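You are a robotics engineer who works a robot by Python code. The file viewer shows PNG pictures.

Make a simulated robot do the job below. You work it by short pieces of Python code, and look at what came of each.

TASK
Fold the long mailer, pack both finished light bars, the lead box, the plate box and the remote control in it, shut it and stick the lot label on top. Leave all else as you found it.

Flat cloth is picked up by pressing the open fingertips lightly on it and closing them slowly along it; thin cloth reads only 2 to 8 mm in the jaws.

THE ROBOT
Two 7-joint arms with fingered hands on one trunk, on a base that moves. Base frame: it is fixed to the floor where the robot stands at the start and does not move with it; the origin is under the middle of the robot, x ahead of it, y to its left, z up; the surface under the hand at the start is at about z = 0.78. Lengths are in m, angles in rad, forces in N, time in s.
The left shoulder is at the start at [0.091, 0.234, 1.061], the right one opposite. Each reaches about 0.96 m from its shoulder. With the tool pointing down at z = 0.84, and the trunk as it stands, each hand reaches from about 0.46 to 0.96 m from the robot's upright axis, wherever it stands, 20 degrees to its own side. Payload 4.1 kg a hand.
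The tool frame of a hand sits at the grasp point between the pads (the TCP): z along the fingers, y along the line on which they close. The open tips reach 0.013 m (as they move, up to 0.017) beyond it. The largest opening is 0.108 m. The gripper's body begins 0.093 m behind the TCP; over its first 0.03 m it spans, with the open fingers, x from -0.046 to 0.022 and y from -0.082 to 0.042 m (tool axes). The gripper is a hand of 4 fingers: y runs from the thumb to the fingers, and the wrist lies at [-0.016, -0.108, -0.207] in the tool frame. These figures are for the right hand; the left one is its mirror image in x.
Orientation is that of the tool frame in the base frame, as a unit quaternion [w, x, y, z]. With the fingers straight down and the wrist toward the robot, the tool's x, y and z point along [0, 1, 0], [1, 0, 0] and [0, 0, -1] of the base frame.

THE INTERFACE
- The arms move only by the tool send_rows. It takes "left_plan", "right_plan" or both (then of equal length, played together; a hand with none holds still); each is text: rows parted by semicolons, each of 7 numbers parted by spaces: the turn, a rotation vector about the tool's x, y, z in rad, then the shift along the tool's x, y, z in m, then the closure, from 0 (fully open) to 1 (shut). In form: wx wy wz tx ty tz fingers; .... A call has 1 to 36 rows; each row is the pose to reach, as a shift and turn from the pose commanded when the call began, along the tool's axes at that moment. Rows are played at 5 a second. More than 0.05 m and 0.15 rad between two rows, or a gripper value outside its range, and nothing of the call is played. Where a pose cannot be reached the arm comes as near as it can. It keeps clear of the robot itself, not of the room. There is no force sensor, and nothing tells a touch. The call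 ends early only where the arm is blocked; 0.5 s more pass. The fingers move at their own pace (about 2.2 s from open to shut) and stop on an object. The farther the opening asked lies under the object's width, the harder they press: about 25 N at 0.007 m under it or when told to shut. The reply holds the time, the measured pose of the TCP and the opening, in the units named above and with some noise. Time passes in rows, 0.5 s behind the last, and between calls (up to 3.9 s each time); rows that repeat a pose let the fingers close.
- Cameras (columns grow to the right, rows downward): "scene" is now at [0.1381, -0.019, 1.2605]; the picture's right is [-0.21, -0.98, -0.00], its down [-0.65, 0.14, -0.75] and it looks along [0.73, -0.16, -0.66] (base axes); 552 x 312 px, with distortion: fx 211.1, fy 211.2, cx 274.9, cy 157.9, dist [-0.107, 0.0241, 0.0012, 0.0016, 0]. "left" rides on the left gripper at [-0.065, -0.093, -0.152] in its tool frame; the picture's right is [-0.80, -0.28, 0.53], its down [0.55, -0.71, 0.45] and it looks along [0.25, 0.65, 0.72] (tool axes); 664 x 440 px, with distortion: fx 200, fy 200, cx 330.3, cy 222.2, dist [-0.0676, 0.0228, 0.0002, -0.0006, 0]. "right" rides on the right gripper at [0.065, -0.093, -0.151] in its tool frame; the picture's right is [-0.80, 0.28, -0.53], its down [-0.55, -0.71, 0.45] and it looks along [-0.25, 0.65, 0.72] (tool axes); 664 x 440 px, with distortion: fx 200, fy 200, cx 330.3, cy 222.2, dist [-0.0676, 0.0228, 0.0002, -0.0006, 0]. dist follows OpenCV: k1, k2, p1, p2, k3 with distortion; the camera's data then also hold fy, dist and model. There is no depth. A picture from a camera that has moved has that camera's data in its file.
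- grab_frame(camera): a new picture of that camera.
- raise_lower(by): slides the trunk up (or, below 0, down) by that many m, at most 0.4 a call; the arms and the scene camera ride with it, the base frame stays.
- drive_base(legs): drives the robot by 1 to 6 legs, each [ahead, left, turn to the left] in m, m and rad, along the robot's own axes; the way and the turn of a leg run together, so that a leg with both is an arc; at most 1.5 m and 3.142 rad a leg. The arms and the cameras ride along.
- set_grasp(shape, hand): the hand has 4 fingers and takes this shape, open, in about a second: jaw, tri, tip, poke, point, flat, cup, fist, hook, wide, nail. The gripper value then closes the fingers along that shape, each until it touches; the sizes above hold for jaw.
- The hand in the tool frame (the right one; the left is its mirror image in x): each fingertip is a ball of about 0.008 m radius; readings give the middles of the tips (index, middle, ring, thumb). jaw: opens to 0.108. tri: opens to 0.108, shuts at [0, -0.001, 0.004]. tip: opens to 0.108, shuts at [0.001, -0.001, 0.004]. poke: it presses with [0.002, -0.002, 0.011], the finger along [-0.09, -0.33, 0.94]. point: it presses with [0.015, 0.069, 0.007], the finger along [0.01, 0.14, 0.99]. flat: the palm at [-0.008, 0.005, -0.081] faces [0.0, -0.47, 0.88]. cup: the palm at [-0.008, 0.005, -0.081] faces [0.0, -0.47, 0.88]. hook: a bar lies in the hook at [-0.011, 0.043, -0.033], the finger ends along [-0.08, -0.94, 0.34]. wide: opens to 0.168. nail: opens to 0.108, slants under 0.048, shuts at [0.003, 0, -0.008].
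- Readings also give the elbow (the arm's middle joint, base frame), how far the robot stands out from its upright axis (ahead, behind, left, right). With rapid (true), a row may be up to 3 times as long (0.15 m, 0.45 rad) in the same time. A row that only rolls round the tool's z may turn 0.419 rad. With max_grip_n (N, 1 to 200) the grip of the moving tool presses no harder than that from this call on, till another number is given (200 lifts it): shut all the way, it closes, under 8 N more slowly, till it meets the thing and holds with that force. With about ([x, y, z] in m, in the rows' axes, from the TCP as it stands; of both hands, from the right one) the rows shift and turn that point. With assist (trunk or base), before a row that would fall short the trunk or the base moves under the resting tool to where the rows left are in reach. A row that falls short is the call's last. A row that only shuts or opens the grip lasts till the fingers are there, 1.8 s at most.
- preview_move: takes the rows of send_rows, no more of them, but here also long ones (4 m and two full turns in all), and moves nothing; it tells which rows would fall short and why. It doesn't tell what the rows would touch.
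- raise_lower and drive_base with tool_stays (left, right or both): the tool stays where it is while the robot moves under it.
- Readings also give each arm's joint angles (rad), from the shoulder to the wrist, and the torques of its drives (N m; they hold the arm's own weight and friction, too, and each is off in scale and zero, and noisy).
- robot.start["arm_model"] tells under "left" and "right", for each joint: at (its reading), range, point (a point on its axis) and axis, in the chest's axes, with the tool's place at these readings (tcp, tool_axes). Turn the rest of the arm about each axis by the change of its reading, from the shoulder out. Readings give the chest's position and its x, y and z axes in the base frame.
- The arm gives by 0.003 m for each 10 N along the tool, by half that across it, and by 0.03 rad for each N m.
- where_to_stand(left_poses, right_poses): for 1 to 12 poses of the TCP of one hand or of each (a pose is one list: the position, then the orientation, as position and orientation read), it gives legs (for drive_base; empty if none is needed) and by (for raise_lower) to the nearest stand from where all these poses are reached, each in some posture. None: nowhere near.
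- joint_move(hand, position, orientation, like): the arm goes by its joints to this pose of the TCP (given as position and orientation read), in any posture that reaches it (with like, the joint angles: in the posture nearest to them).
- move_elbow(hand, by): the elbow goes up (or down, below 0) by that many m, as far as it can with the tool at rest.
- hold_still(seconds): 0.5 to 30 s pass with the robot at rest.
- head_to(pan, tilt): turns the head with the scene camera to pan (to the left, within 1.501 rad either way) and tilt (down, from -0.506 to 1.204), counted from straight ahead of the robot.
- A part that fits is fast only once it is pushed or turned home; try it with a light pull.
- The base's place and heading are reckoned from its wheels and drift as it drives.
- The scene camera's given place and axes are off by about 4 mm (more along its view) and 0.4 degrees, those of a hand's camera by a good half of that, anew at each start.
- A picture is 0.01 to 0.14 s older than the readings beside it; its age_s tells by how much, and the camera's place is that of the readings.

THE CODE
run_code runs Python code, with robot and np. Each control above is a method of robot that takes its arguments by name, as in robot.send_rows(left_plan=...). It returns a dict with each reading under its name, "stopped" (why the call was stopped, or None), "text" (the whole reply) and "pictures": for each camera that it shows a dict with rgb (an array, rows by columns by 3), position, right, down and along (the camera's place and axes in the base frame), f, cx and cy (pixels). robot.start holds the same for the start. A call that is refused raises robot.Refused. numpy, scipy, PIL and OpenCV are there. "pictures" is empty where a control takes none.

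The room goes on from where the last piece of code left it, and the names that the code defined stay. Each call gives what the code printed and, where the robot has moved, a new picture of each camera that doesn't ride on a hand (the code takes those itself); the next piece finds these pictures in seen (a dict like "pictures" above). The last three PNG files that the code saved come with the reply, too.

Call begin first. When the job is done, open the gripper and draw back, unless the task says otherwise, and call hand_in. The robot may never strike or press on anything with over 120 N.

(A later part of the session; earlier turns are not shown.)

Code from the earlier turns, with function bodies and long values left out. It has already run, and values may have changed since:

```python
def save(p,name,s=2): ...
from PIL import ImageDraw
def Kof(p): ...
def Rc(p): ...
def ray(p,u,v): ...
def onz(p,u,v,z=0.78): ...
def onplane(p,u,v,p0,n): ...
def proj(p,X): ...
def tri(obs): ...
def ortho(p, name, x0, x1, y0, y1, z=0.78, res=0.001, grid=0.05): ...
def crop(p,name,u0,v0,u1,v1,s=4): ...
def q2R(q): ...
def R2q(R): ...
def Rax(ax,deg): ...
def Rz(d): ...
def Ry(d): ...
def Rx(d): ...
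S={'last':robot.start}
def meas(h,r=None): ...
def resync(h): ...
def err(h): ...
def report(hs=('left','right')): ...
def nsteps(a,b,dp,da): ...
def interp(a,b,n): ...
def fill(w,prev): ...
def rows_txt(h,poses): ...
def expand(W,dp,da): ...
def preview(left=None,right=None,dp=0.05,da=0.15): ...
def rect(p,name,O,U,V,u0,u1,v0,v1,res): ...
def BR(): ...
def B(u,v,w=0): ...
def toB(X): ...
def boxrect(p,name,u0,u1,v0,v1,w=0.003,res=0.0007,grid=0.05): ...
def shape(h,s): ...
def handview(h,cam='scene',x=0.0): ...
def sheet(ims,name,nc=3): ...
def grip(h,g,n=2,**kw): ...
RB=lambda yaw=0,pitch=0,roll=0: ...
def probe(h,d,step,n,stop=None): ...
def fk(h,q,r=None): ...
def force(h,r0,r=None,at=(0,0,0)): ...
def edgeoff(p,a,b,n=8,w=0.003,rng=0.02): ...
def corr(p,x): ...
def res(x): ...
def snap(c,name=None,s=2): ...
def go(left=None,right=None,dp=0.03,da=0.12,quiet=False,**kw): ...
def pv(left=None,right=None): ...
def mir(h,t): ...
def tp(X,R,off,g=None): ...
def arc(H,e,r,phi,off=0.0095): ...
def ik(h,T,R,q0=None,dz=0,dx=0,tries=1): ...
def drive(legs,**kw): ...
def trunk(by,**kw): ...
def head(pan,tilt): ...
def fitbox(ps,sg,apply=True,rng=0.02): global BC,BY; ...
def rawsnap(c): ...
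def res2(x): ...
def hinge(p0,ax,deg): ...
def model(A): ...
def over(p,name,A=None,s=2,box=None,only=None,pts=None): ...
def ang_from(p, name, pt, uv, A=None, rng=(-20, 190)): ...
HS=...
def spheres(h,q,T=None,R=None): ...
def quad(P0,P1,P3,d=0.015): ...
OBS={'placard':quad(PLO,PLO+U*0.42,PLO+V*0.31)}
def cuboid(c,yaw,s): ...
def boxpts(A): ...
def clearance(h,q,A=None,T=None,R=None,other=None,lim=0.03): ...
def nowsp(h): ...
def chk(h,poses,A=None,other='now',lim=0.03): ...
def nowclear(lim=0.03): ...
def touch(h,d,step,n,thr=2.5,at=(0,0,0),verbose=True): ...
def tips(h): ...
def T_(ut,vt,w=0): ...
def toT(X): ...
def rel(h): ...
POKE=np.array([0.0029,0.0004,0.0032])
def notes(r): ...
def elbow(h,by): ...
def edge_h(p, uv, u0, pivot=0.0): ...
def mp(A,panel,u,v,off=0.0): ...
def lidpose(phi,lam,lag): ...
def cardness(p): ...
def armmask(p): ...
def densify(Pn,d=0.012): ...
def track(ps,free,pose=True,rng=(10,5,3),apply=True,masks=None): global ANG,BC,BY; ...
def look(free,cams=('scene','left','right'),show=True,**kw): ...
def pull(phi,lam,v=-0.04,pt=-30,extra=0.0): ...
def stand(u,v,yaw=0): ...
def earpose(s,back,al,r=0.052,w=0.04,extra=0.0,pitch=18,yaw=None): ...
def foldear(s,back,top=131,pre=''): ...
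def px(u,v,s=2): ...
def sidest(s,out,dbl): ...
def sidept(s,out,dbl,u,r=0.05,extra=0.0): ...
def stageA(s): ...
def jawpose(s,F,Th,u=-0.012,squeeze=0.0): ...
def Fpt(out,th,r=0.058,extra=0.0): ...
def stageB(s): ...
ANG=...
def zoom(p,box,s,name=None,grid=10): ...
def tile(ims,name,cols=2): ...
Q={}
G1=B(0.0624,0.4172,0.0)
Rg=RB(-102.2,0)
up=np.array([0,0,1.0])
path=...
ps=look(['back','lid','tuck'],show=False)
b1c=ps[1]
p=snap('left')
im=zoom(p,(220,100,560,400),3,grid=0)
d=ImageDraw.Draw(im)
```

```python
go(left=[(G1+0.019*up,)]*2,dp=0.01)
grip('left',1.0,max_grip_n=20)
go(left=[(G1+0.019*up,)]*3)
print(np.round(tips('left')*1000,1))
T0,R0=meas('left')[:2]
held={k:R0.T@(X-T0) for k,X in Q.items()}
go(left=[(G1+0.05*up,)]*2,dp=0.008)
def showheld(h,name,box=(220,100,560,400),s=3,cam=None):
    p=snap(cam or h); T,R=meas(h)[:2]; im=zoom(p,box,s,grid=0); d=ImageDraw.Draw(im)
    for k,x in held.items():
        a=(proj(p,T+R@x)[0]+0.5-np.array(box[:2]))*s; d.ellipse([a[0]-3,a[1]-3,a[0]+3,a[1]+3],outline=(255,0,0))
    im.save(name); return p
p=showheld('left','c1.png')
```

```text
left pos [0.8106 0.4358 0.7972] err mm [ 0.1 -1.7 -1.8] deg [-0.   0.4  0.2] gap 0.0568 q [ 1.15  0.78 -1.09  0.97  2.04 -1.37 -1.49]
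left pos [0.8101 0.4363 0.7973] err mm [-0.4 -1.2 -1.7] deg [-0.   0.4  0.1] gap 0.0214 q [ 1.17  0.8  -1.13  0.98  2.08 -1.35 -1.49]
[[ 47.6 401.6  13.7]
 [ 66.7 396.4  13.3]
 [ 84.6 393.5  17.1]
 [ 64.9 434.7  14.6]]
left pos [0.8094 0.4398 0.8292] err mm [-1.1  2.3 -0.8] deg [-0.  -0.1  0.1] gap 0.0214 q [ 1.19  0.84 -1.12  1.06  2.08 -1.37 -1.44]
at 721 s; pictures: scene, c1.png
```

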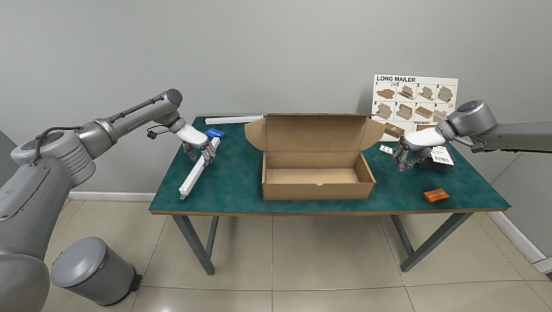

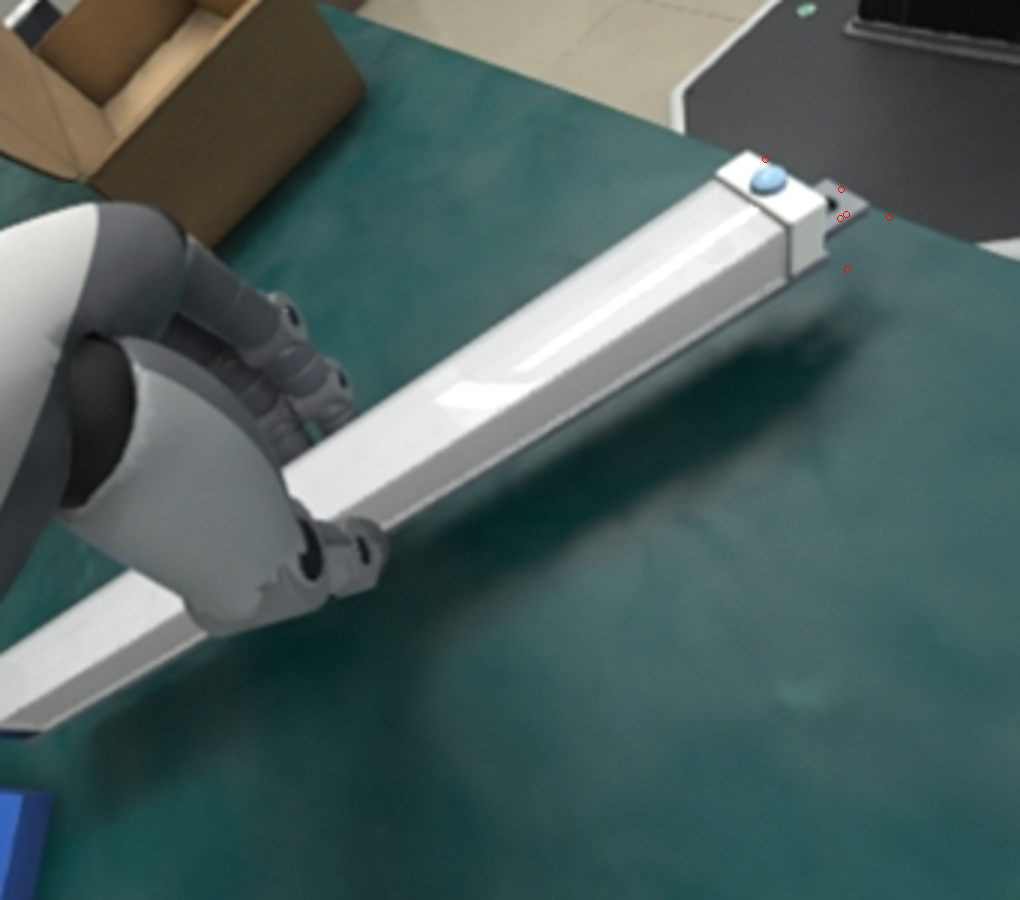

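```python
go(left=[(G1+0.13*up,),(B(-0.03,0.41,0.14),RB(-50,0)),(B(-0.06,0.33,0.14),RB(-5,0)),(B(-0.05,0.15,0.135),RB(0,0)),(B(-0.02,0,0.125),RB(0,0)),(B(0.0,0,0.115),RB(0,0))],dp=0.025,da=0.09)
go(left=[(None,)]*2)
ps=look(['back','lid','tuck'],show=False)
T,R=meas('left')[:2]; X=[T+R@x for x in held.values()]
for c,p in zip(('scene','left','right'),ps): over(p,c+'.png',s=2 if c!='scene' else 6,box=(230,90,420,220) if c=='scene' else None,pts=X)
```

```text
left pos [0.6558 0.0437 0.8939] err mm [-1.1 -0.  -1.1] deg [0.  0.2 0. ] gap 0.0215 q [ 1.42  0.26 -1.4   1.59  0.76 -1.5   1.67]
left pos [0.6554 0.0438 0.8939] err mm [-1.5  0.1 -1.1] deg [-0.1 -0.1  0. ] gap 0.0215 q [ 1.42  0.26 -1.4   1.59  0.76 -1.5   1.68]
track n 419 mad 0.35 d [-0.3  0.8  0.2] {'back': 87.5, 'lid': -1.1, 'tuck': 61.2}
at 731 s; pictures: scene, scene.png, left.png, right.png
```

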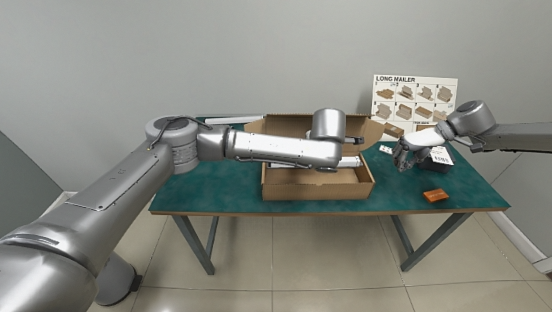

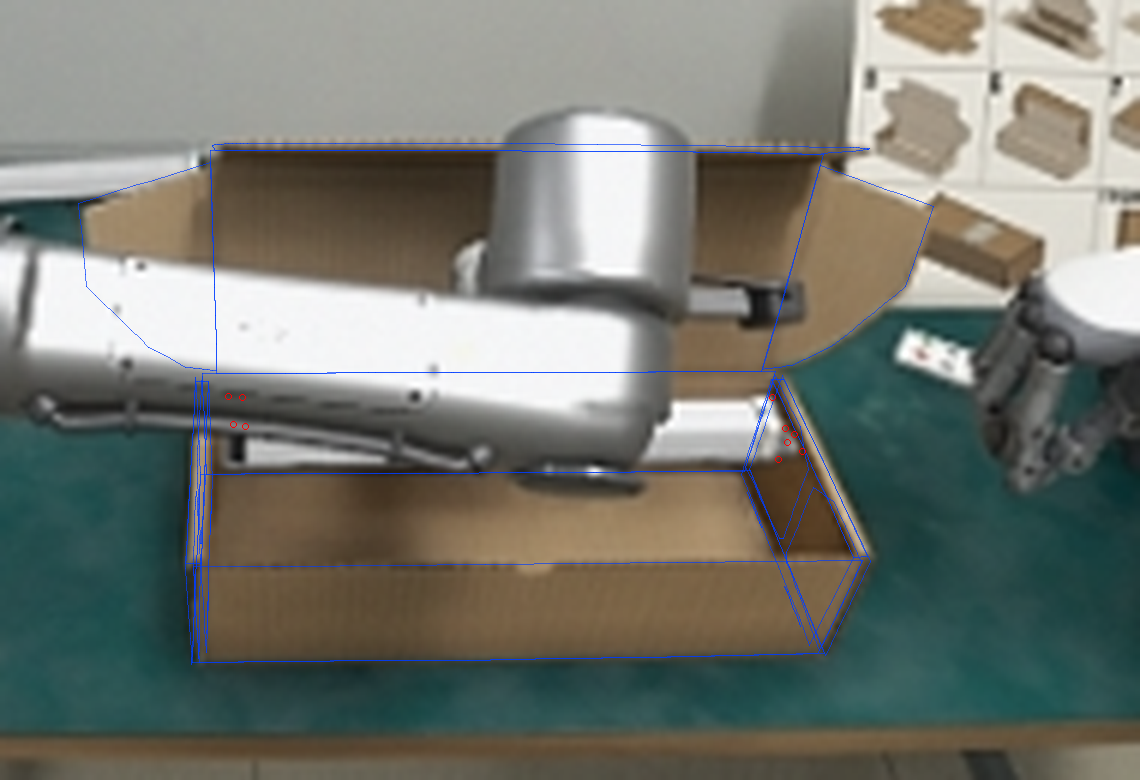

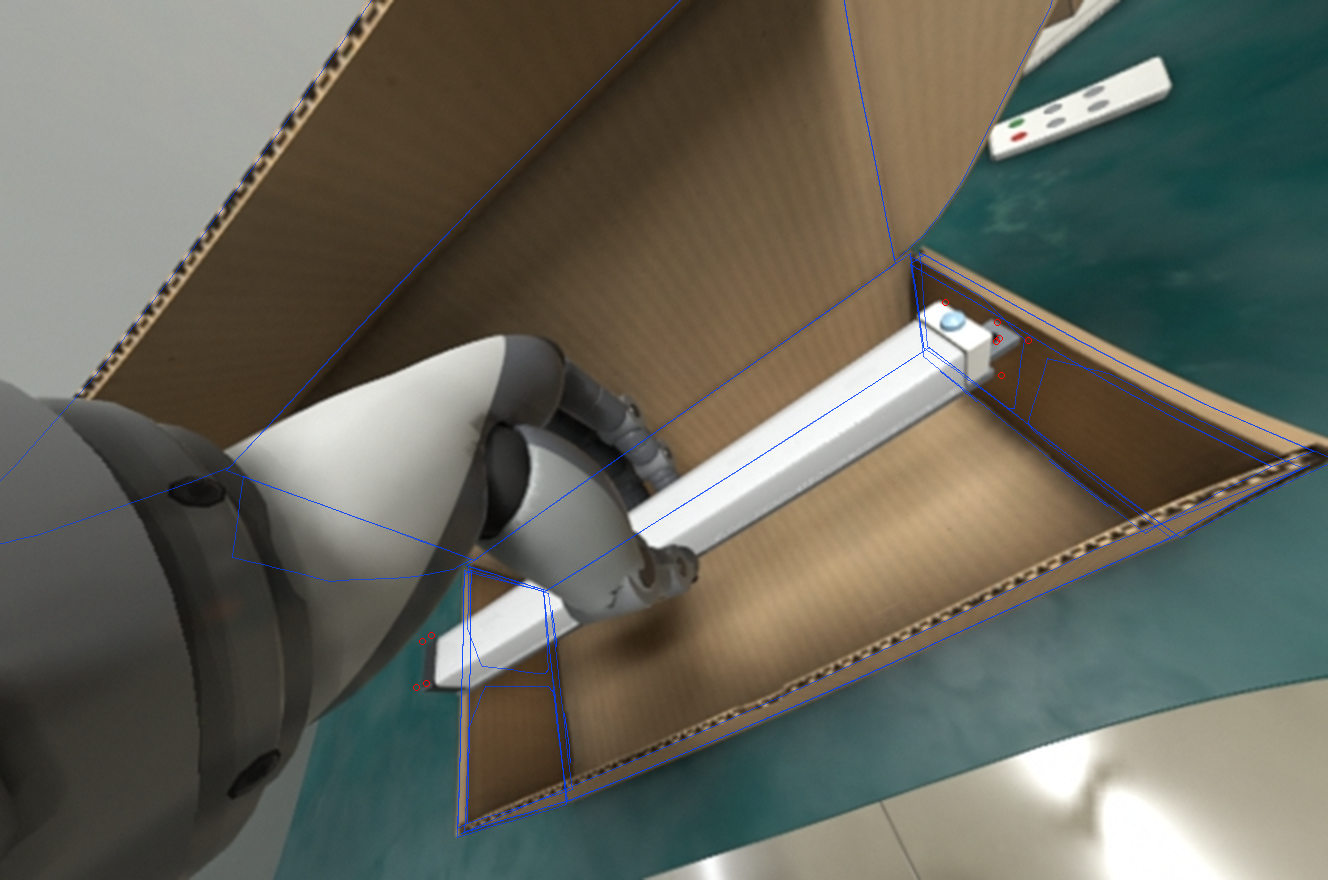

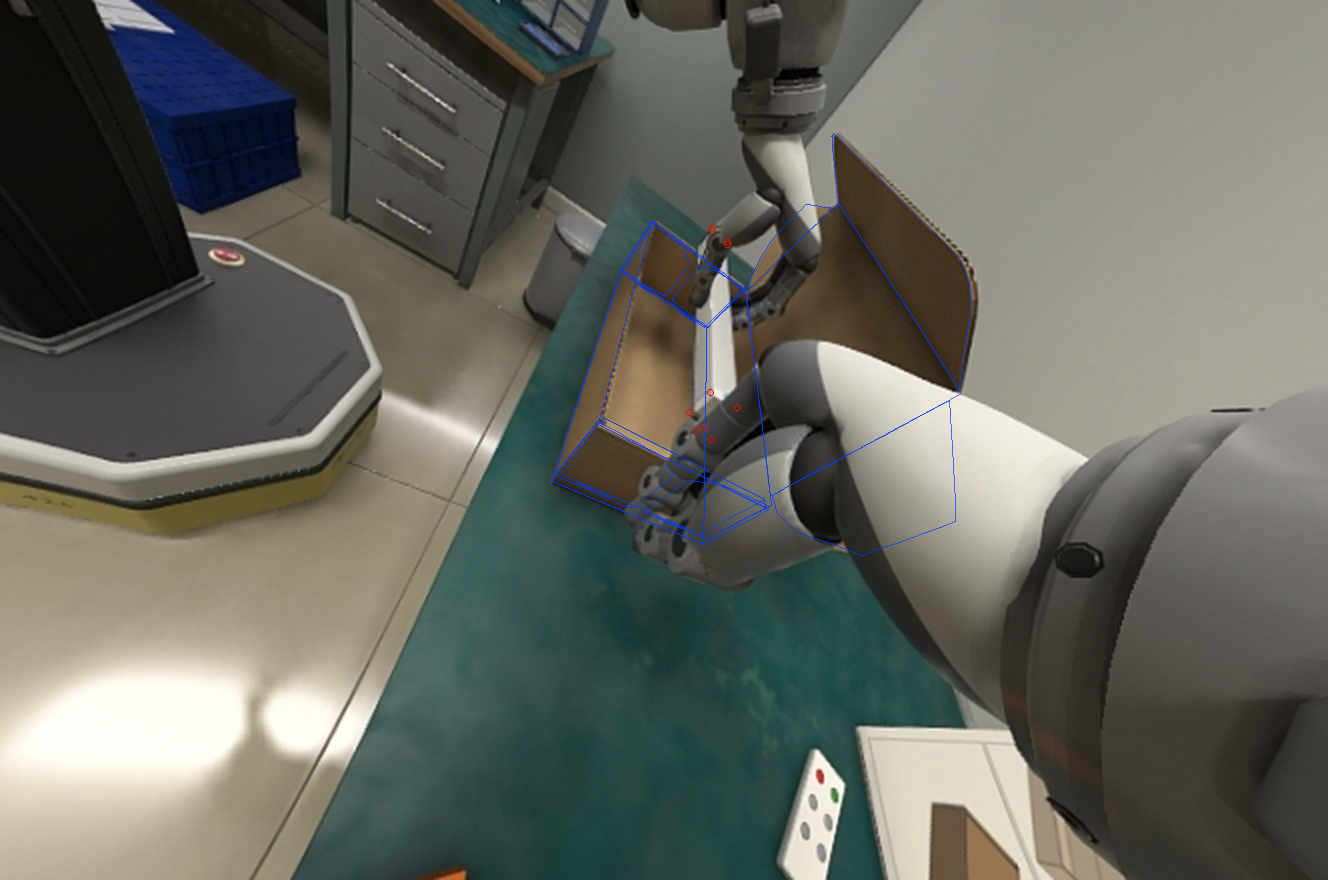

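```python
go(right=[(B(-0.01,-0.30,0.11),RB(65,10))])
go(left=[(B(0.008,0,0.085),),(B(0.008,0,0.06),)],dp=0.01)
go(left=[(B(0.008,0,0.032),)]*2,dp=0.008)
ps=[snap(c) for c in ('scene','left','right')]
T,R=meas('left')[:2]; X=[T+R@x for x in held.values()]
over(ps[1],'left.png',pts=X); over(ps[2],'right.png',s=5,box=(180,60,440,280))
```

```text
right pos [ 0.5788 -0.244   0.889 ] err mm [-1.5  1.7 -1. ] deg [-0.   0.   0.2] gap 0.0 q [ 1.4   1.37 -2.06  1.23 -0.    0.93  1.24]
left pos [0.6657 0.0443 0.8386] err mm [ 1.1  1.5 -1.4] deg [0. 0. 0.] gap 0.0217 q [ 1.36  0.23 -1.46  1.51  0.7  -1.42  1.68]
left pos [0.6635 0.0439 0.8094] err mm [-1.1  1.1 -2.6] deg [-0.1 -0.1  0. ] gap 0.0211 q [ 1.33  0.21 -1.5   1.46  0.66 -1.37  1.7 ]
at 736 s; pictures: scene, left.png, right.png
```

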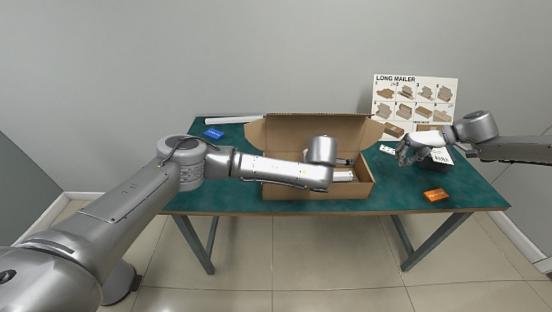

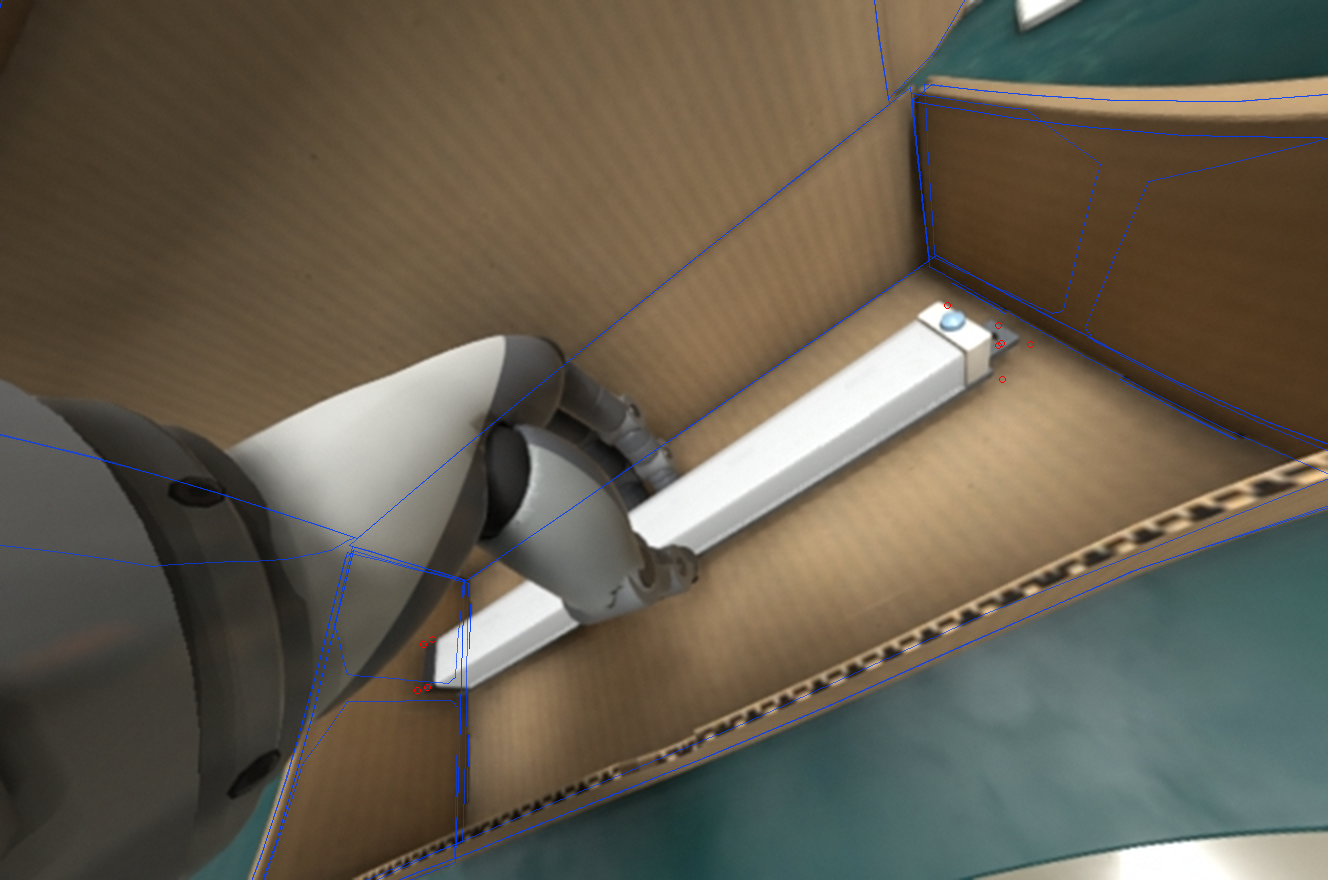

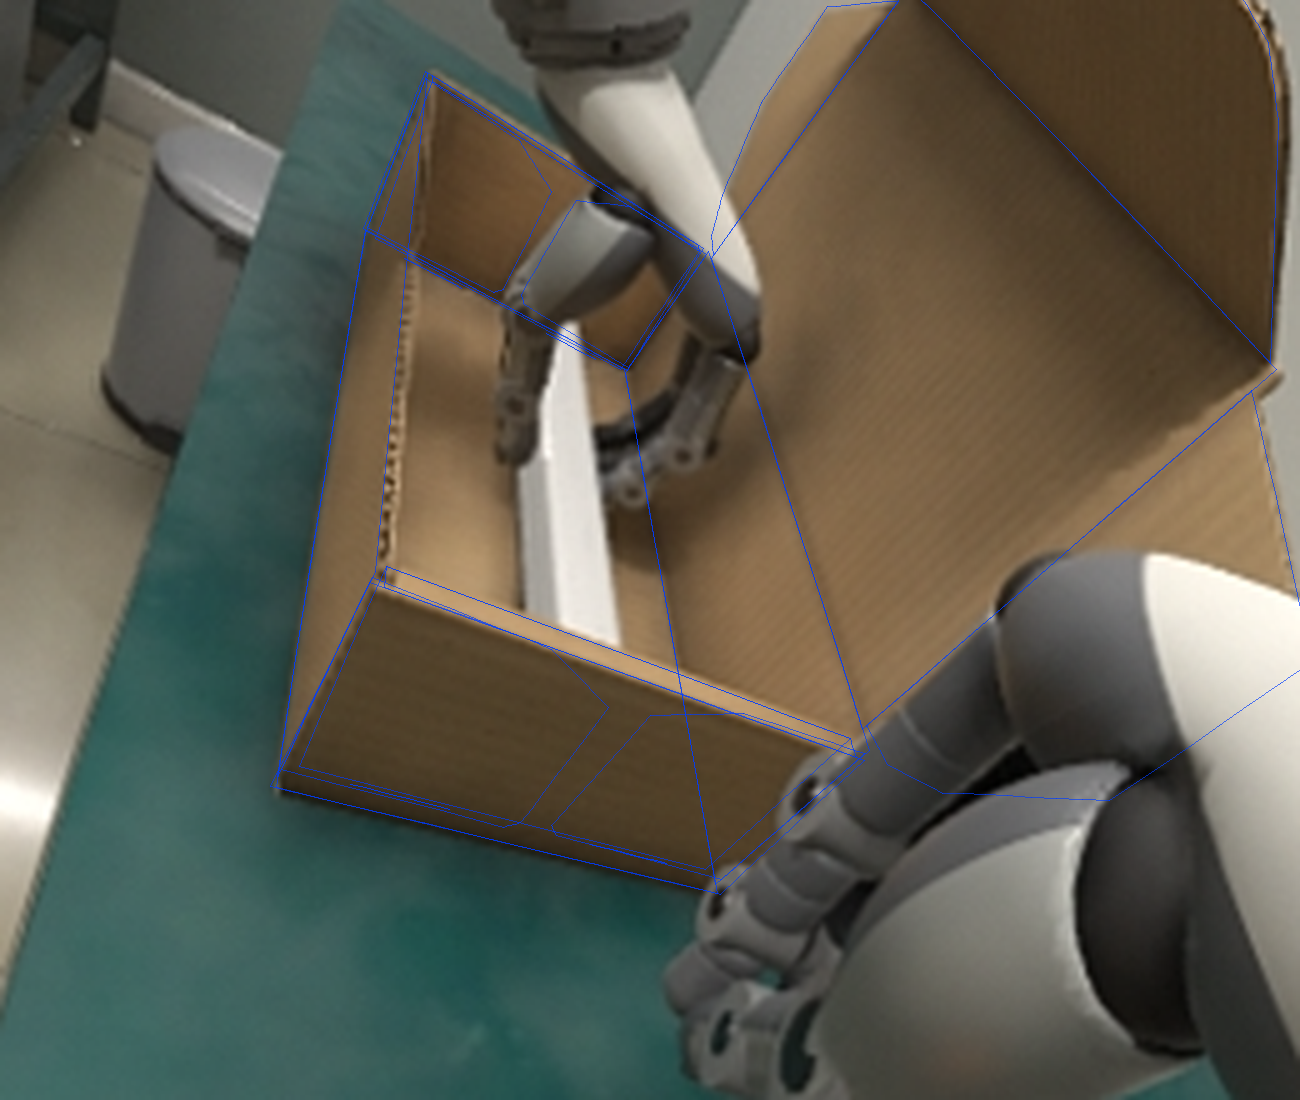

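```python
def onplane(p,u,v,X0,n):
    d=ray(p,u,v); d=d[-1] if isinstance(d,tuple) else d; d=np.ravel(d); o=np.array(p['position'])
    return o+d*((X0-o)@n)/(d@n)
T,R=meas('left')[:2]
for nm,(a,b),x in [('PIP out',(715,457),-0.012),('PIP c',(685,455),-0.015),('DIP c',(630,492),-0.015),('DIP out',(645,503),-0.012),('MCP out',(762,320),0.0),('MCP c',(742,345),-0.015),('th mid',(502,305),0.0),('th low',(496,440),0),('th top',(590,205),0.0),('th tip',(512,465),0)]:
    u,v=(a+0.5)/5-0.5+180,(b+0.5)/5-0.5+60
    X=onplane(ps[2],u,v,T+R@np.array([x,0,0]),R[:,0]); print(nm,np.round(R.T@(X-T)*1000))
print(S['last']['left_fingertips'])
```

```text
PIP out [-12.  54. -40.]
PIP c [-15.  41. -36.]
DIP c [-15.  30. -10.]
DIP out [-12.  40.  -7.]
MCP out [ -0.  42. -95.]
MCP c [-15.  34. -88.]
th mid [ -0. -46. -50.]
th low [ -0. -25.   3.]
th top [  0. -35. -97.]
th tip [  0. -14.  10.]
[[-0.0093, 0.0177, 0.0037], [0.0093, 0.0174, 0.0039], [0.0268, 0.0181, -0.0004], [0.0013, -0.0185, 0.0036]]
at 736 s; pictures: none, as the robot has not moved
```

```python
go(left=[(B(0.016,0,0.030),)],dp=0.006,quiet=True)
for w in (0.026,0.023):
    go(left=[(B(0.016,0,w),)]*2,dp=0.003)
grip('left',0.70)
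go(left=[(B(0.015,0,0.06),),(B(-0.005,0,0.115),)],dp=0.012)
ps=[snap(c) for c in ('left','right')]
over(ps[0],'left.png')
```

```text
left pos [0.6737 0.042  0.8047] err mm [ 1.3  1.  -1.3] deg [-0.1 -0.1  0. ] gap 0.0211 q [ 1.32  0.2  -1.5   1.43  0.66 -1.35  1.68]
left pos [0.6727 0.0402 0.8028] err mm [ 0.3 -0.8 -0.2] deg [-0.1 -0.1  0. ] gap 0.0213 q [ 1.32  0.2  -1.5   1.42  0.66 -1.34  1.68]
left pos [0.65   0.0452 0.8946] err mm [-2.  -0.5 -0.4] deg [0. 0. 0.] gap 0.033 q [ 1.43  0.27 -1.4   1.61  0.77 -1.51  1.69]
at 743 s; pictures: scene, left.png
```

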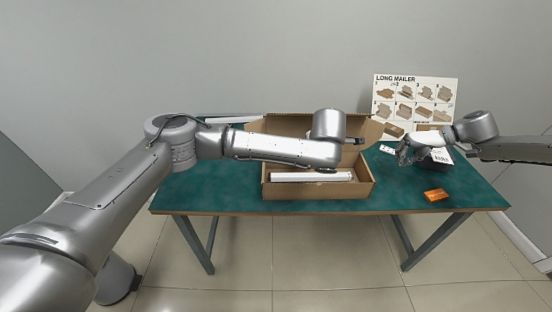

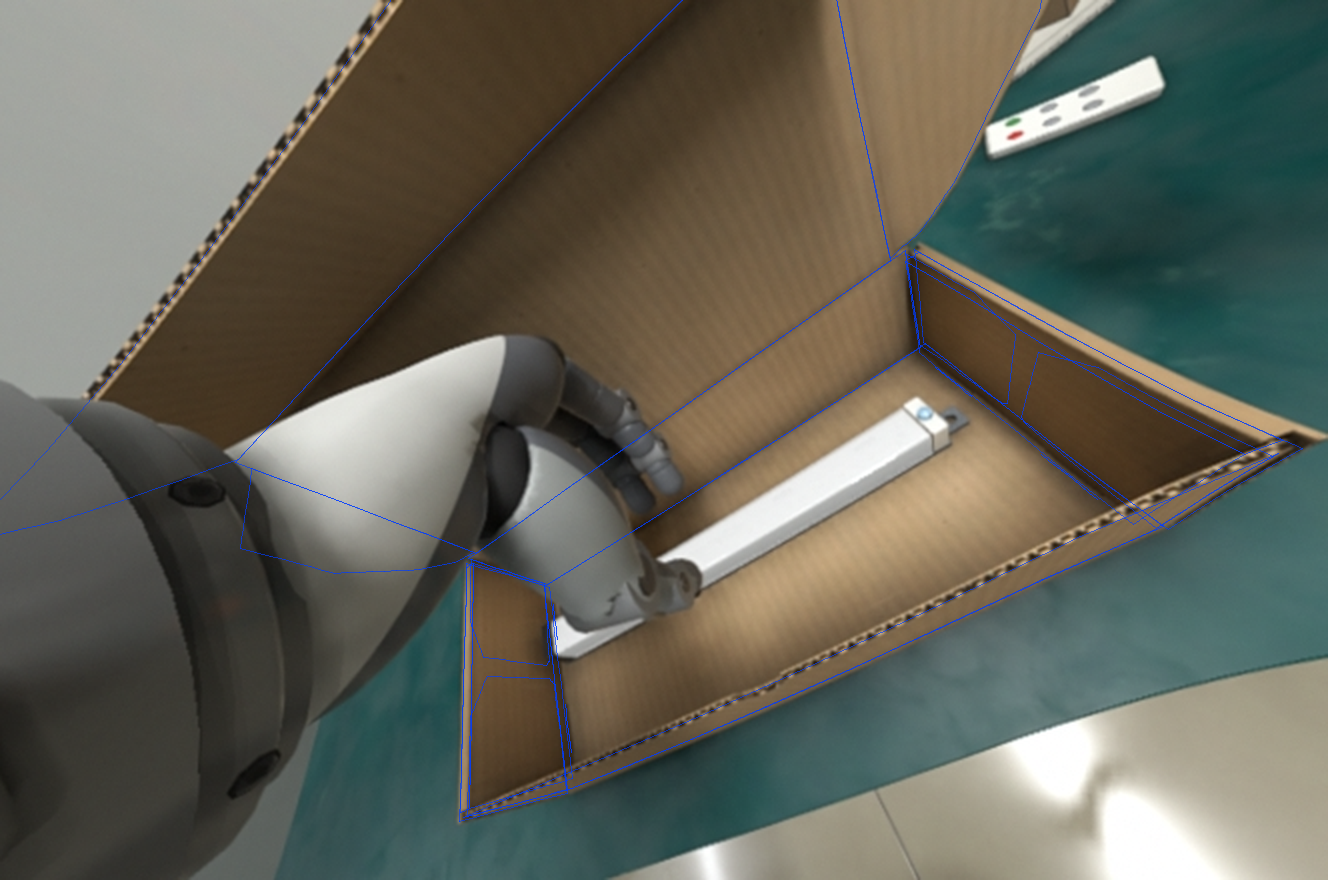

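```python
p=ps[0]
tile([zoom(p,(445,190,495,235),12),zoom(p,(262,295,312,340),12)],'c1.png')
def pk(u,v,w,yaw=-40,pitch=14,h='left'):
    return tp(B(u,v,w),RB(yaw,pitch),mir(h,POKE) if False else POKE*np.array([-1 if h=='left' else 1,1,1]),None)
pp=[pk(-0.02,0.008,0.115),pk(-0.02,0.008,0.016),pk(0.04,0.008,0.016)]
chk('left',pp); pv(left=pp)
```

```text
0 ikerr 0.0 margin 0.68 [ 1.2  0.5 -1.3  1.8  0.5 -1.   1.1] {}
1 ikerr 0.0 margin 0.76 [ 1.   0.4 -1.3  1.7  0.3 -1.   1. ] {'front': ('thumb', 7)}
2 ikerr 0.0 margin 0.73 [ 1.   0.3 -1.2  1.5  0.4 -0.8  0.9] {'back': ('knuckle', 13), 'lid': ('knuckle', 0)}
4 rows: ['every row is in reach']
at 743 s; pictures: scene, c1.png
```

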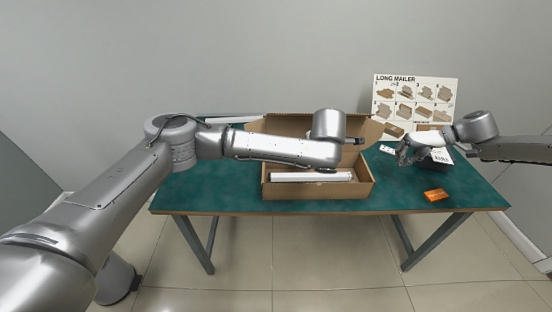

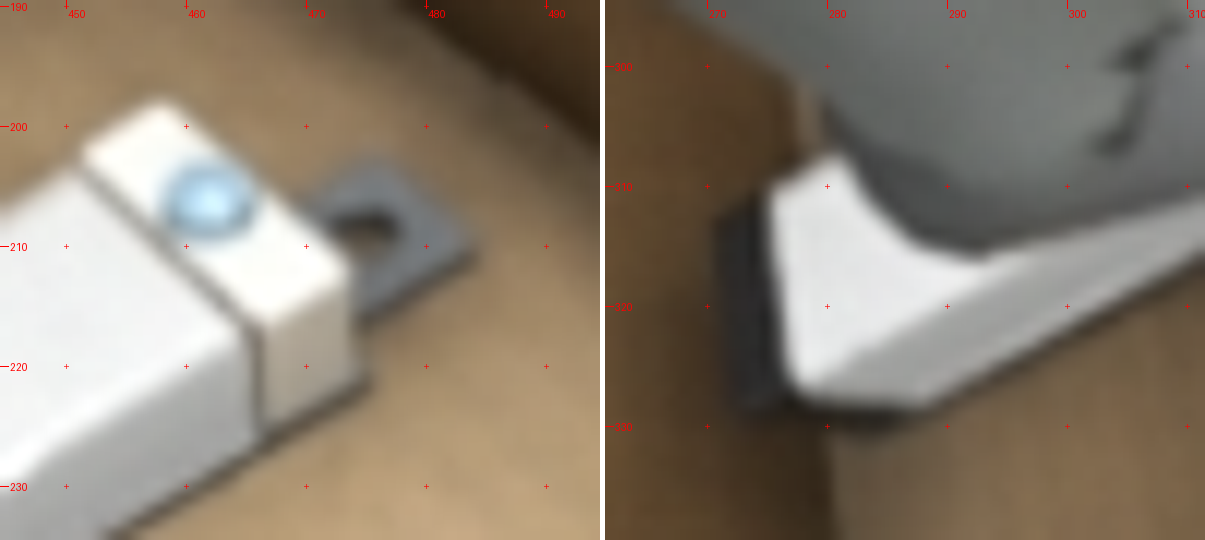

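```python
for nm,(a,b),w in [('tab far',(476,201.5),0.007),('tab near',(484.5,210),0.007),('cap bot',(475.5,222),0.003),('cap top n',(473.8,212),0.030),('cap top f',(458,197.5),0.030),('dark top n',(272.5,328.5),0.030),('dark top f',(270.3,312.5),0.030),('dark bot',(284.5,331),0.003),('white bot',(288,328.5),0.004)]:
    print(nm,np.round(toB(onz(p,a,b,0.78+w))*1000,1))
for yaw,p0_,p1_ in ((-20,10,22),(-30,10,22),(-55,10,20),(0,8,22)):
    pp=[pk(-0.012,0.008,0.016,yaw,p0_),pk(0.04,0.008,0.016,yaw,p1_)]
    print(yaw); chk('left',pp)
```

```text
tab far [  24.9 -163.4    7. ]
tab near [   9.8 -162.4    7. ]
cap bot [   4.4 -146.6    3. ]
cap top n [   4.4 -144.6   30. ]
cap top f [  30.1 -144.6   30. ]
dark top n [  3.4 163.4  30. ]
dark top f [ 28.2 164.7  30. ]
dark bot [  2. 165.   3.]
white bot [  2.5 156.4   4. ]
-20
0 ikerr 0.0 margin 0.70 [ 1.1  0.3 -1.4  1.6  0.3 -1.2  1.4] {'front': ('thumb', 13)}
1 ikerr 0.0 margin 0.65 [ 1.   0.3 -1.3  1.5 -0.  -1.1  1.4] {'front': ('flange', 17), 'back': ('knuckle', 27), 'lid': ('knuckle', 21)}
-30
0 ikerr 0.0 margin 0.73 [ 1.   0.3 -1.3  1.6  0.3 -1.1  1.2] {'front': ('thumb', 16)}
1 ikerr 0.0 margin 0.69 [ 0.9  0.3 -1.2  1.5  0.  -0.9  1.2] {'front': ('flange', 21), 'back': ('knuckle', 22), 'lid': ('knuckle', 14)}
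-55
0 ikerr 0.0 margin 0.80 [ 1.1  0.4 -1.3  1.6  0.7 -0.8  0.6] {'front': ('thumb', 26)}
1 ikerr 0.0 margin 0.76 [ 1.   0.4 -1.2  1.5  0.6 -0.6  0.5] {'front': ('wrist', 25), 'back': ('knuckle', 13), 'lid': ('knuckle', 0)}
0
0 ikerr 0.0 margin 0.55 [ 1.2  0.2 -1.5  1.6  0.4 -1.5  1.8] {'front': ('thumb', 15)}
1 ikerr 0.0 margin 0.57 [ 1.1  0.2 -1.5  1.4  0.1 -1.4  1.7] {'front': ('flange', 14)}
at 743 s; pictures: none, as the robot has not moved
```

```python
shape('left','poke')
go(left=[pk(-0.016,0.009,0.11,-15,8)])
go(left=[pk(-0.016,0.009,0.04,-15,8),pk(-0.015,0.009,0.016,-15,8)],dp=0.012)
print(np.round(tips('left')*1000,1))
pa=snap('right')
go(left=[pk(0.0,0.009,0.016,-15,14),pk(0.018,0.009,0.016,-15,19)],dp=0.004,da=0.03)
p=snap('left'); over(p,'left.png'); over(snap('right'),'right.png',s=5,box=(180,60,440,280))
```

```text
left pos [0.6428 0.0604 0.8921] err mm [-1.   0.6 -1. ] deg [0.1 0.  0.1] gap 0.0 q [ 1.38  0.38 -1.47  1.79  0.56 -1.35  1.6 ]
left pos [0.6448 0.0607 0.7976] err mm [-0.   1.1 -1.5] deg [0.3 0.3 0.2] gap 0.0 q [ 1.26  0.32 -1.57  1.66  0.42 -1.24  1.64]
[[-14.6   9.2  14.9]
 [-22.8  25.4  67.5]
 [-23.8  43.1  76.4]
 [-25.3   9.5  60.4]]
left pos [0.6757 0.0538 0.7975] err mm [-0.8  1.3 -1.4] deg [ 0.3 -0.2  0.1] gap 0.0 q [ 1.21  0.32 -1.61  1.58  0.15 -1.19  1.73]
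at 750 s; pictures: scene, left.png, right.png
```

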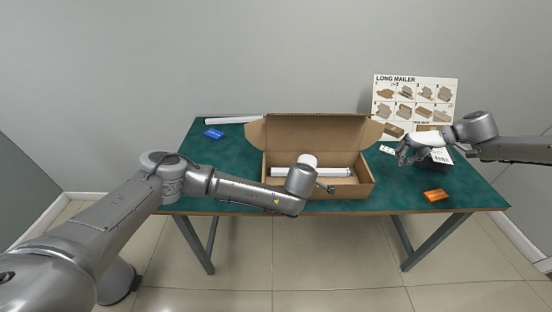

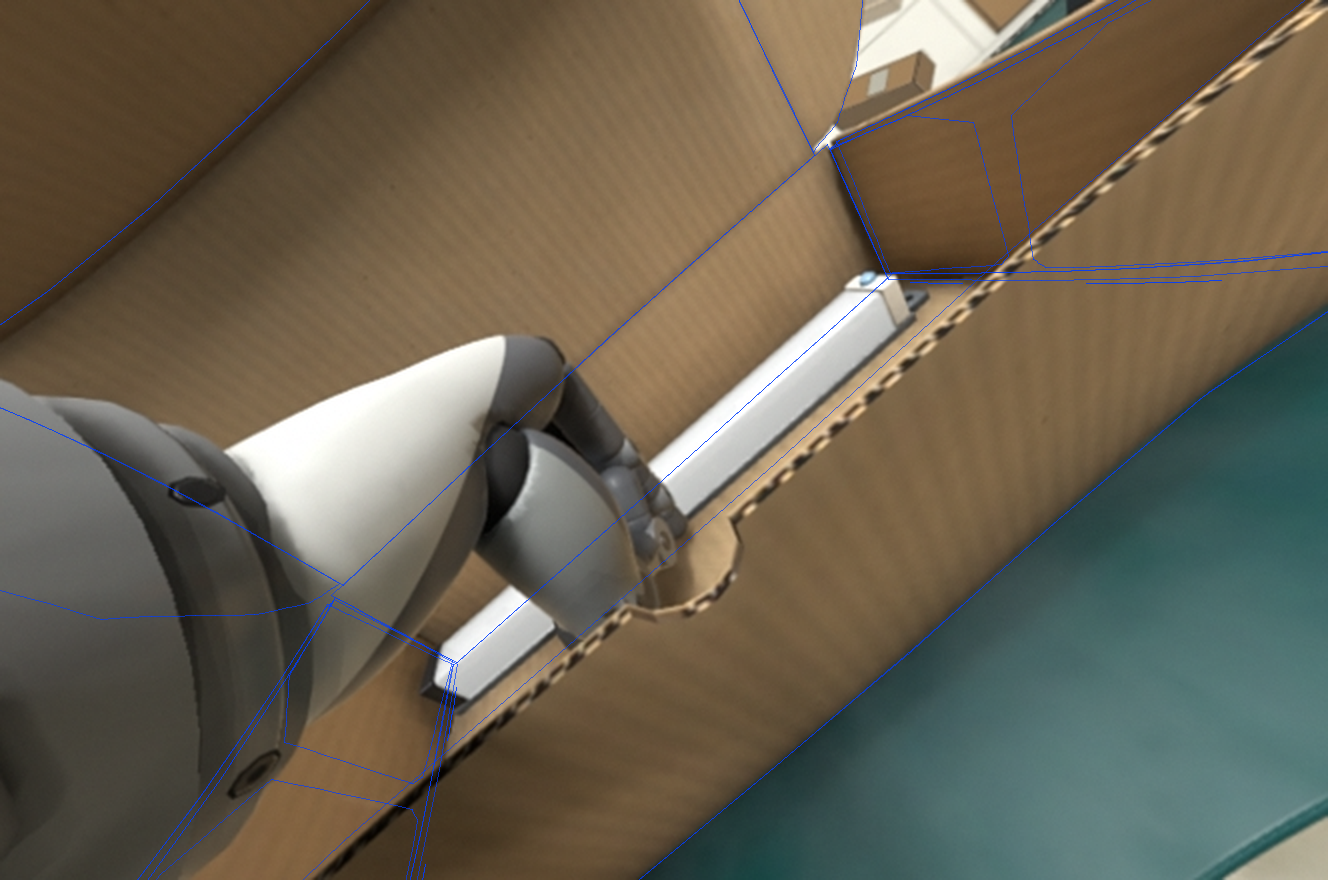

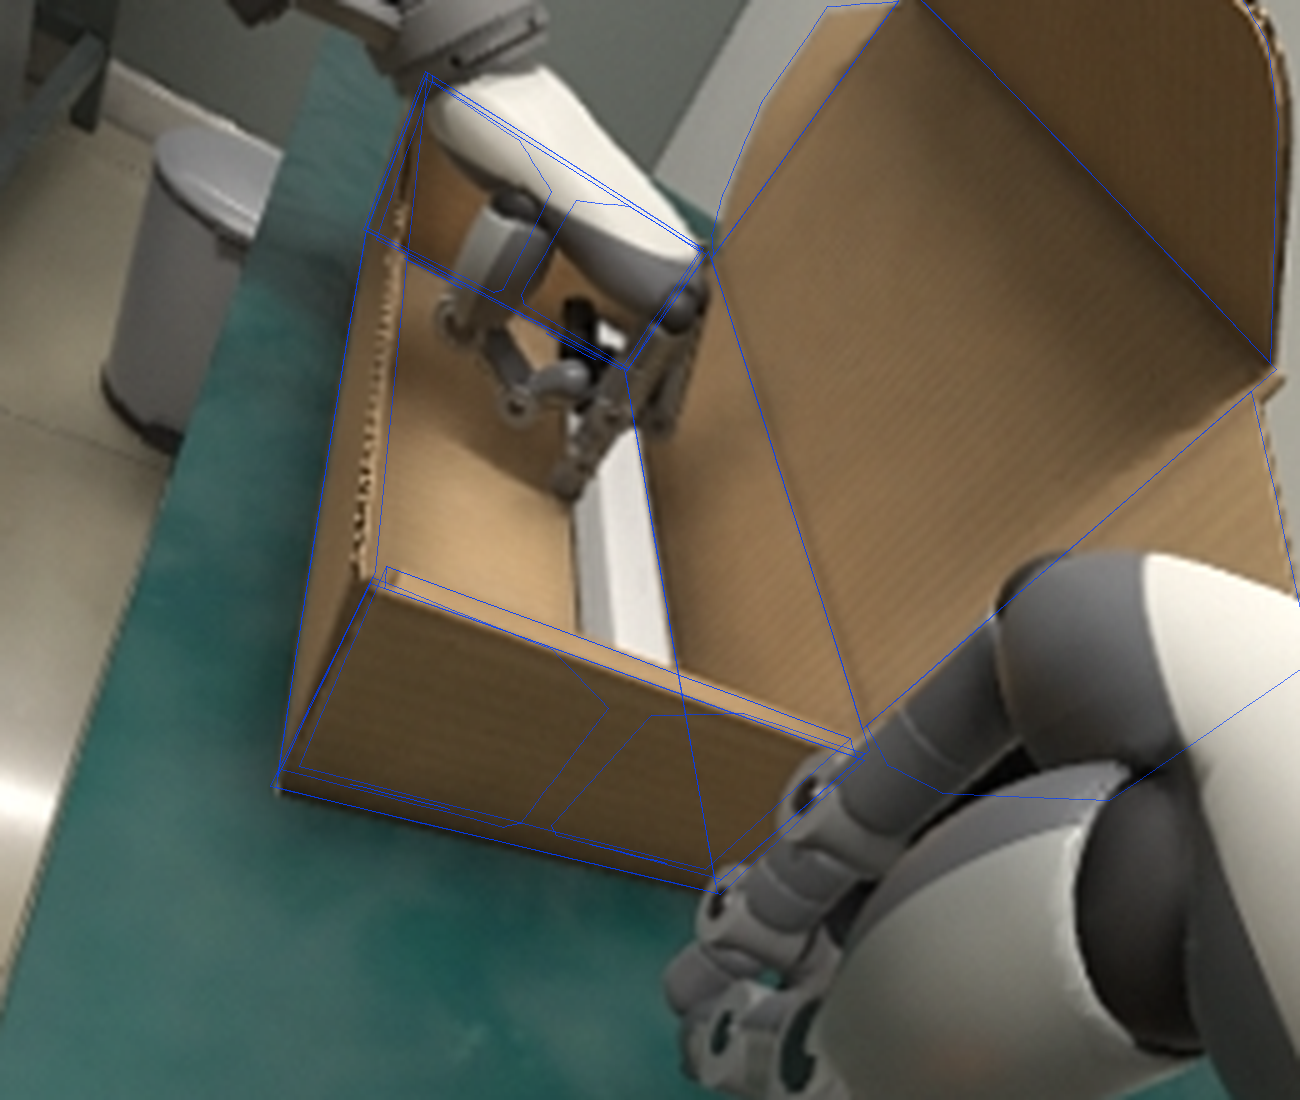

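```python
go(left=[pk(0.037,0.009,0.016,-15,21)]*2,dp=0.004,da=0.03)
go(left=[pk(0.028,0.009,0.02,-15,18),pk(0.02,0.009,0.06,-15,14),pk(0.005,0.009,0.115,-15,8)],dp=0.012)
ps=[snap(c) for c in ('scene','left','right')]
over(ps[1],'left.png'); over(ps[2],'right.png',s=5,box=(180,60,440,280))
```

```text
left pos [0.6941 0.0506 0.798 ] err mm [-0.8  2.3 -0.8] deg [ 0.2  0.2 -0.1] gap 0.0 q [ 1.22  0.31 -1.62  1.52  0.12 -1.14  1.75]
left pos [0.6641 0.0554 0.8969] err mm [-0.2  0.2 -1.2] deg [-0.2  0.  -0.1] gap 0.0 q [ 1.41  0.39 -1.47  1.73  0.6  -1.3   1.57]
at 755 s; pictures: scene, left.png, right.png
```

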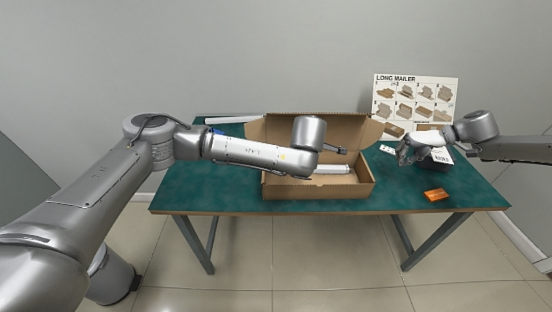

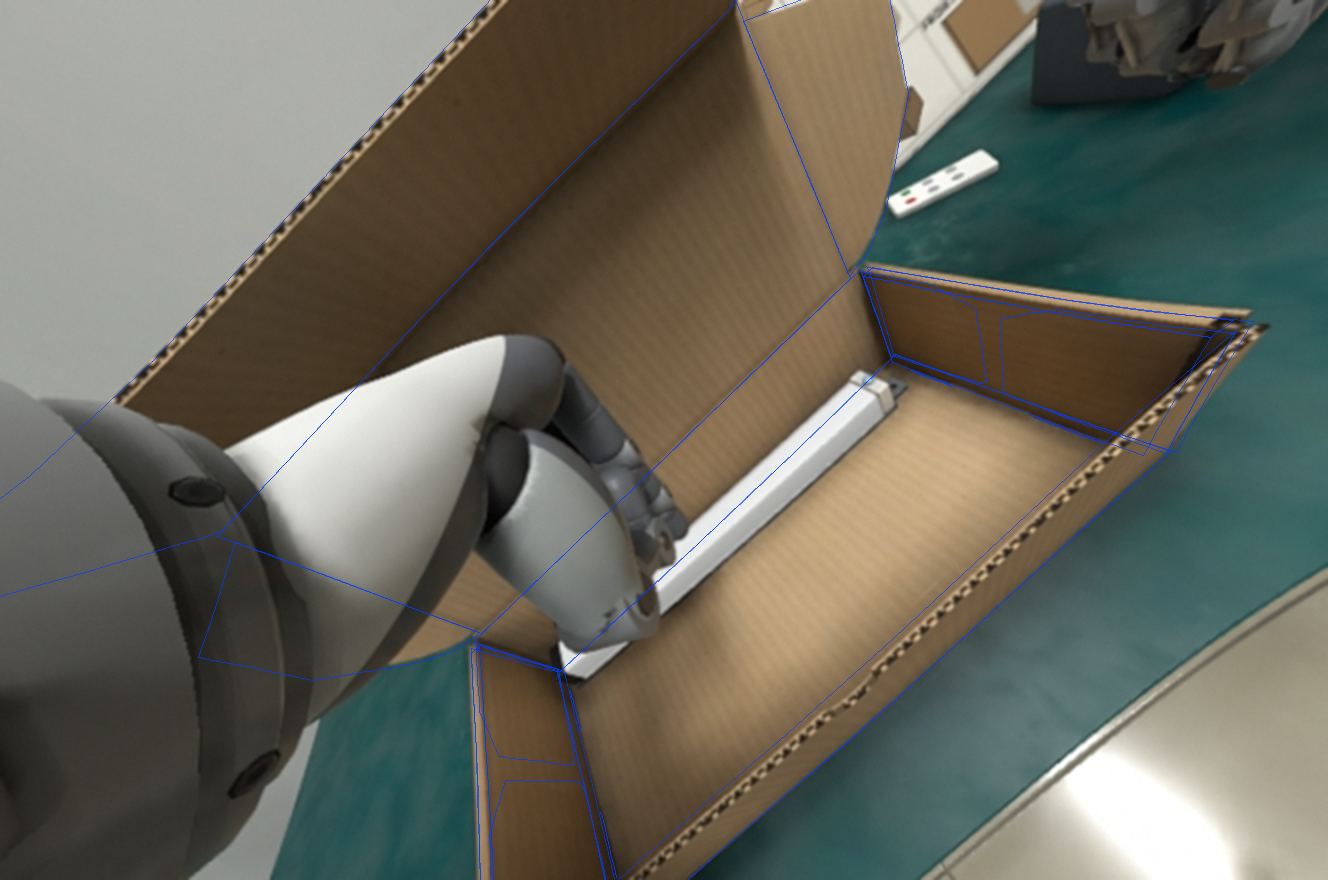

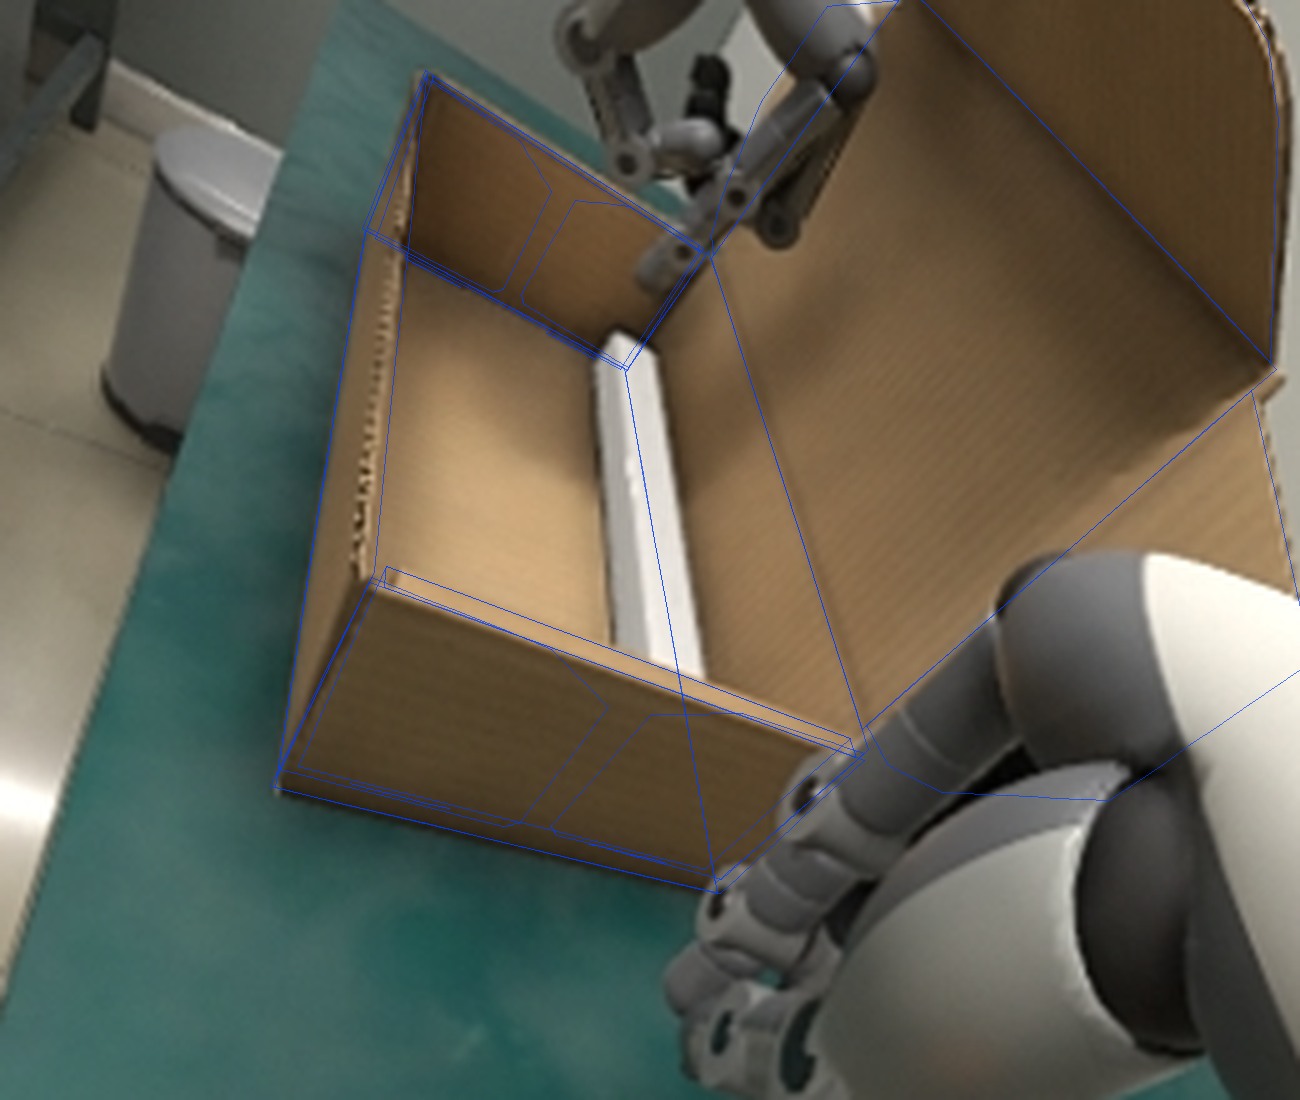

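```python
ANG['front']=85.0
OBS.pop('bar1')
go(left=[(B(-0.03,0.05,0.135),RB(-15,5)),(B(-0.04,0.33,0.14),RB(-20,5)),(B(0.10,0.40,0.14),RB(-10,10))],dp=0.035)
shape('left','jaw')
print(toB(np.array([*S['last']['robot x, y, heading'][:2],0.78])))
drive([[0.18,0.03,0]],tool_stays='right')
print(toB(np.array([*S['last']['robot x, y, heading'][:2],0.78])), toB(meas('left')[0]))
nowclear()
b2a=snap('left','c1.png')
```

```text
left pos [0.8448 0.4134 0.9191] err mm [ 1.4  1.2 -0.9] deg [ 0.   0.3 -0.1] gap 0.0 q [ 1.23  1.15 -1.41  1.83  0.71 -0.8   1.2 ]
[-0.6555  0.1524  0.    ]
[] None [0.2348, 0.329, -0.239]
[-0.4748  0.1833  0.    ] [0.2805 0.4284 0.1416]
left {}
right {}
at 764 s; pictures: scene, c1.png
```

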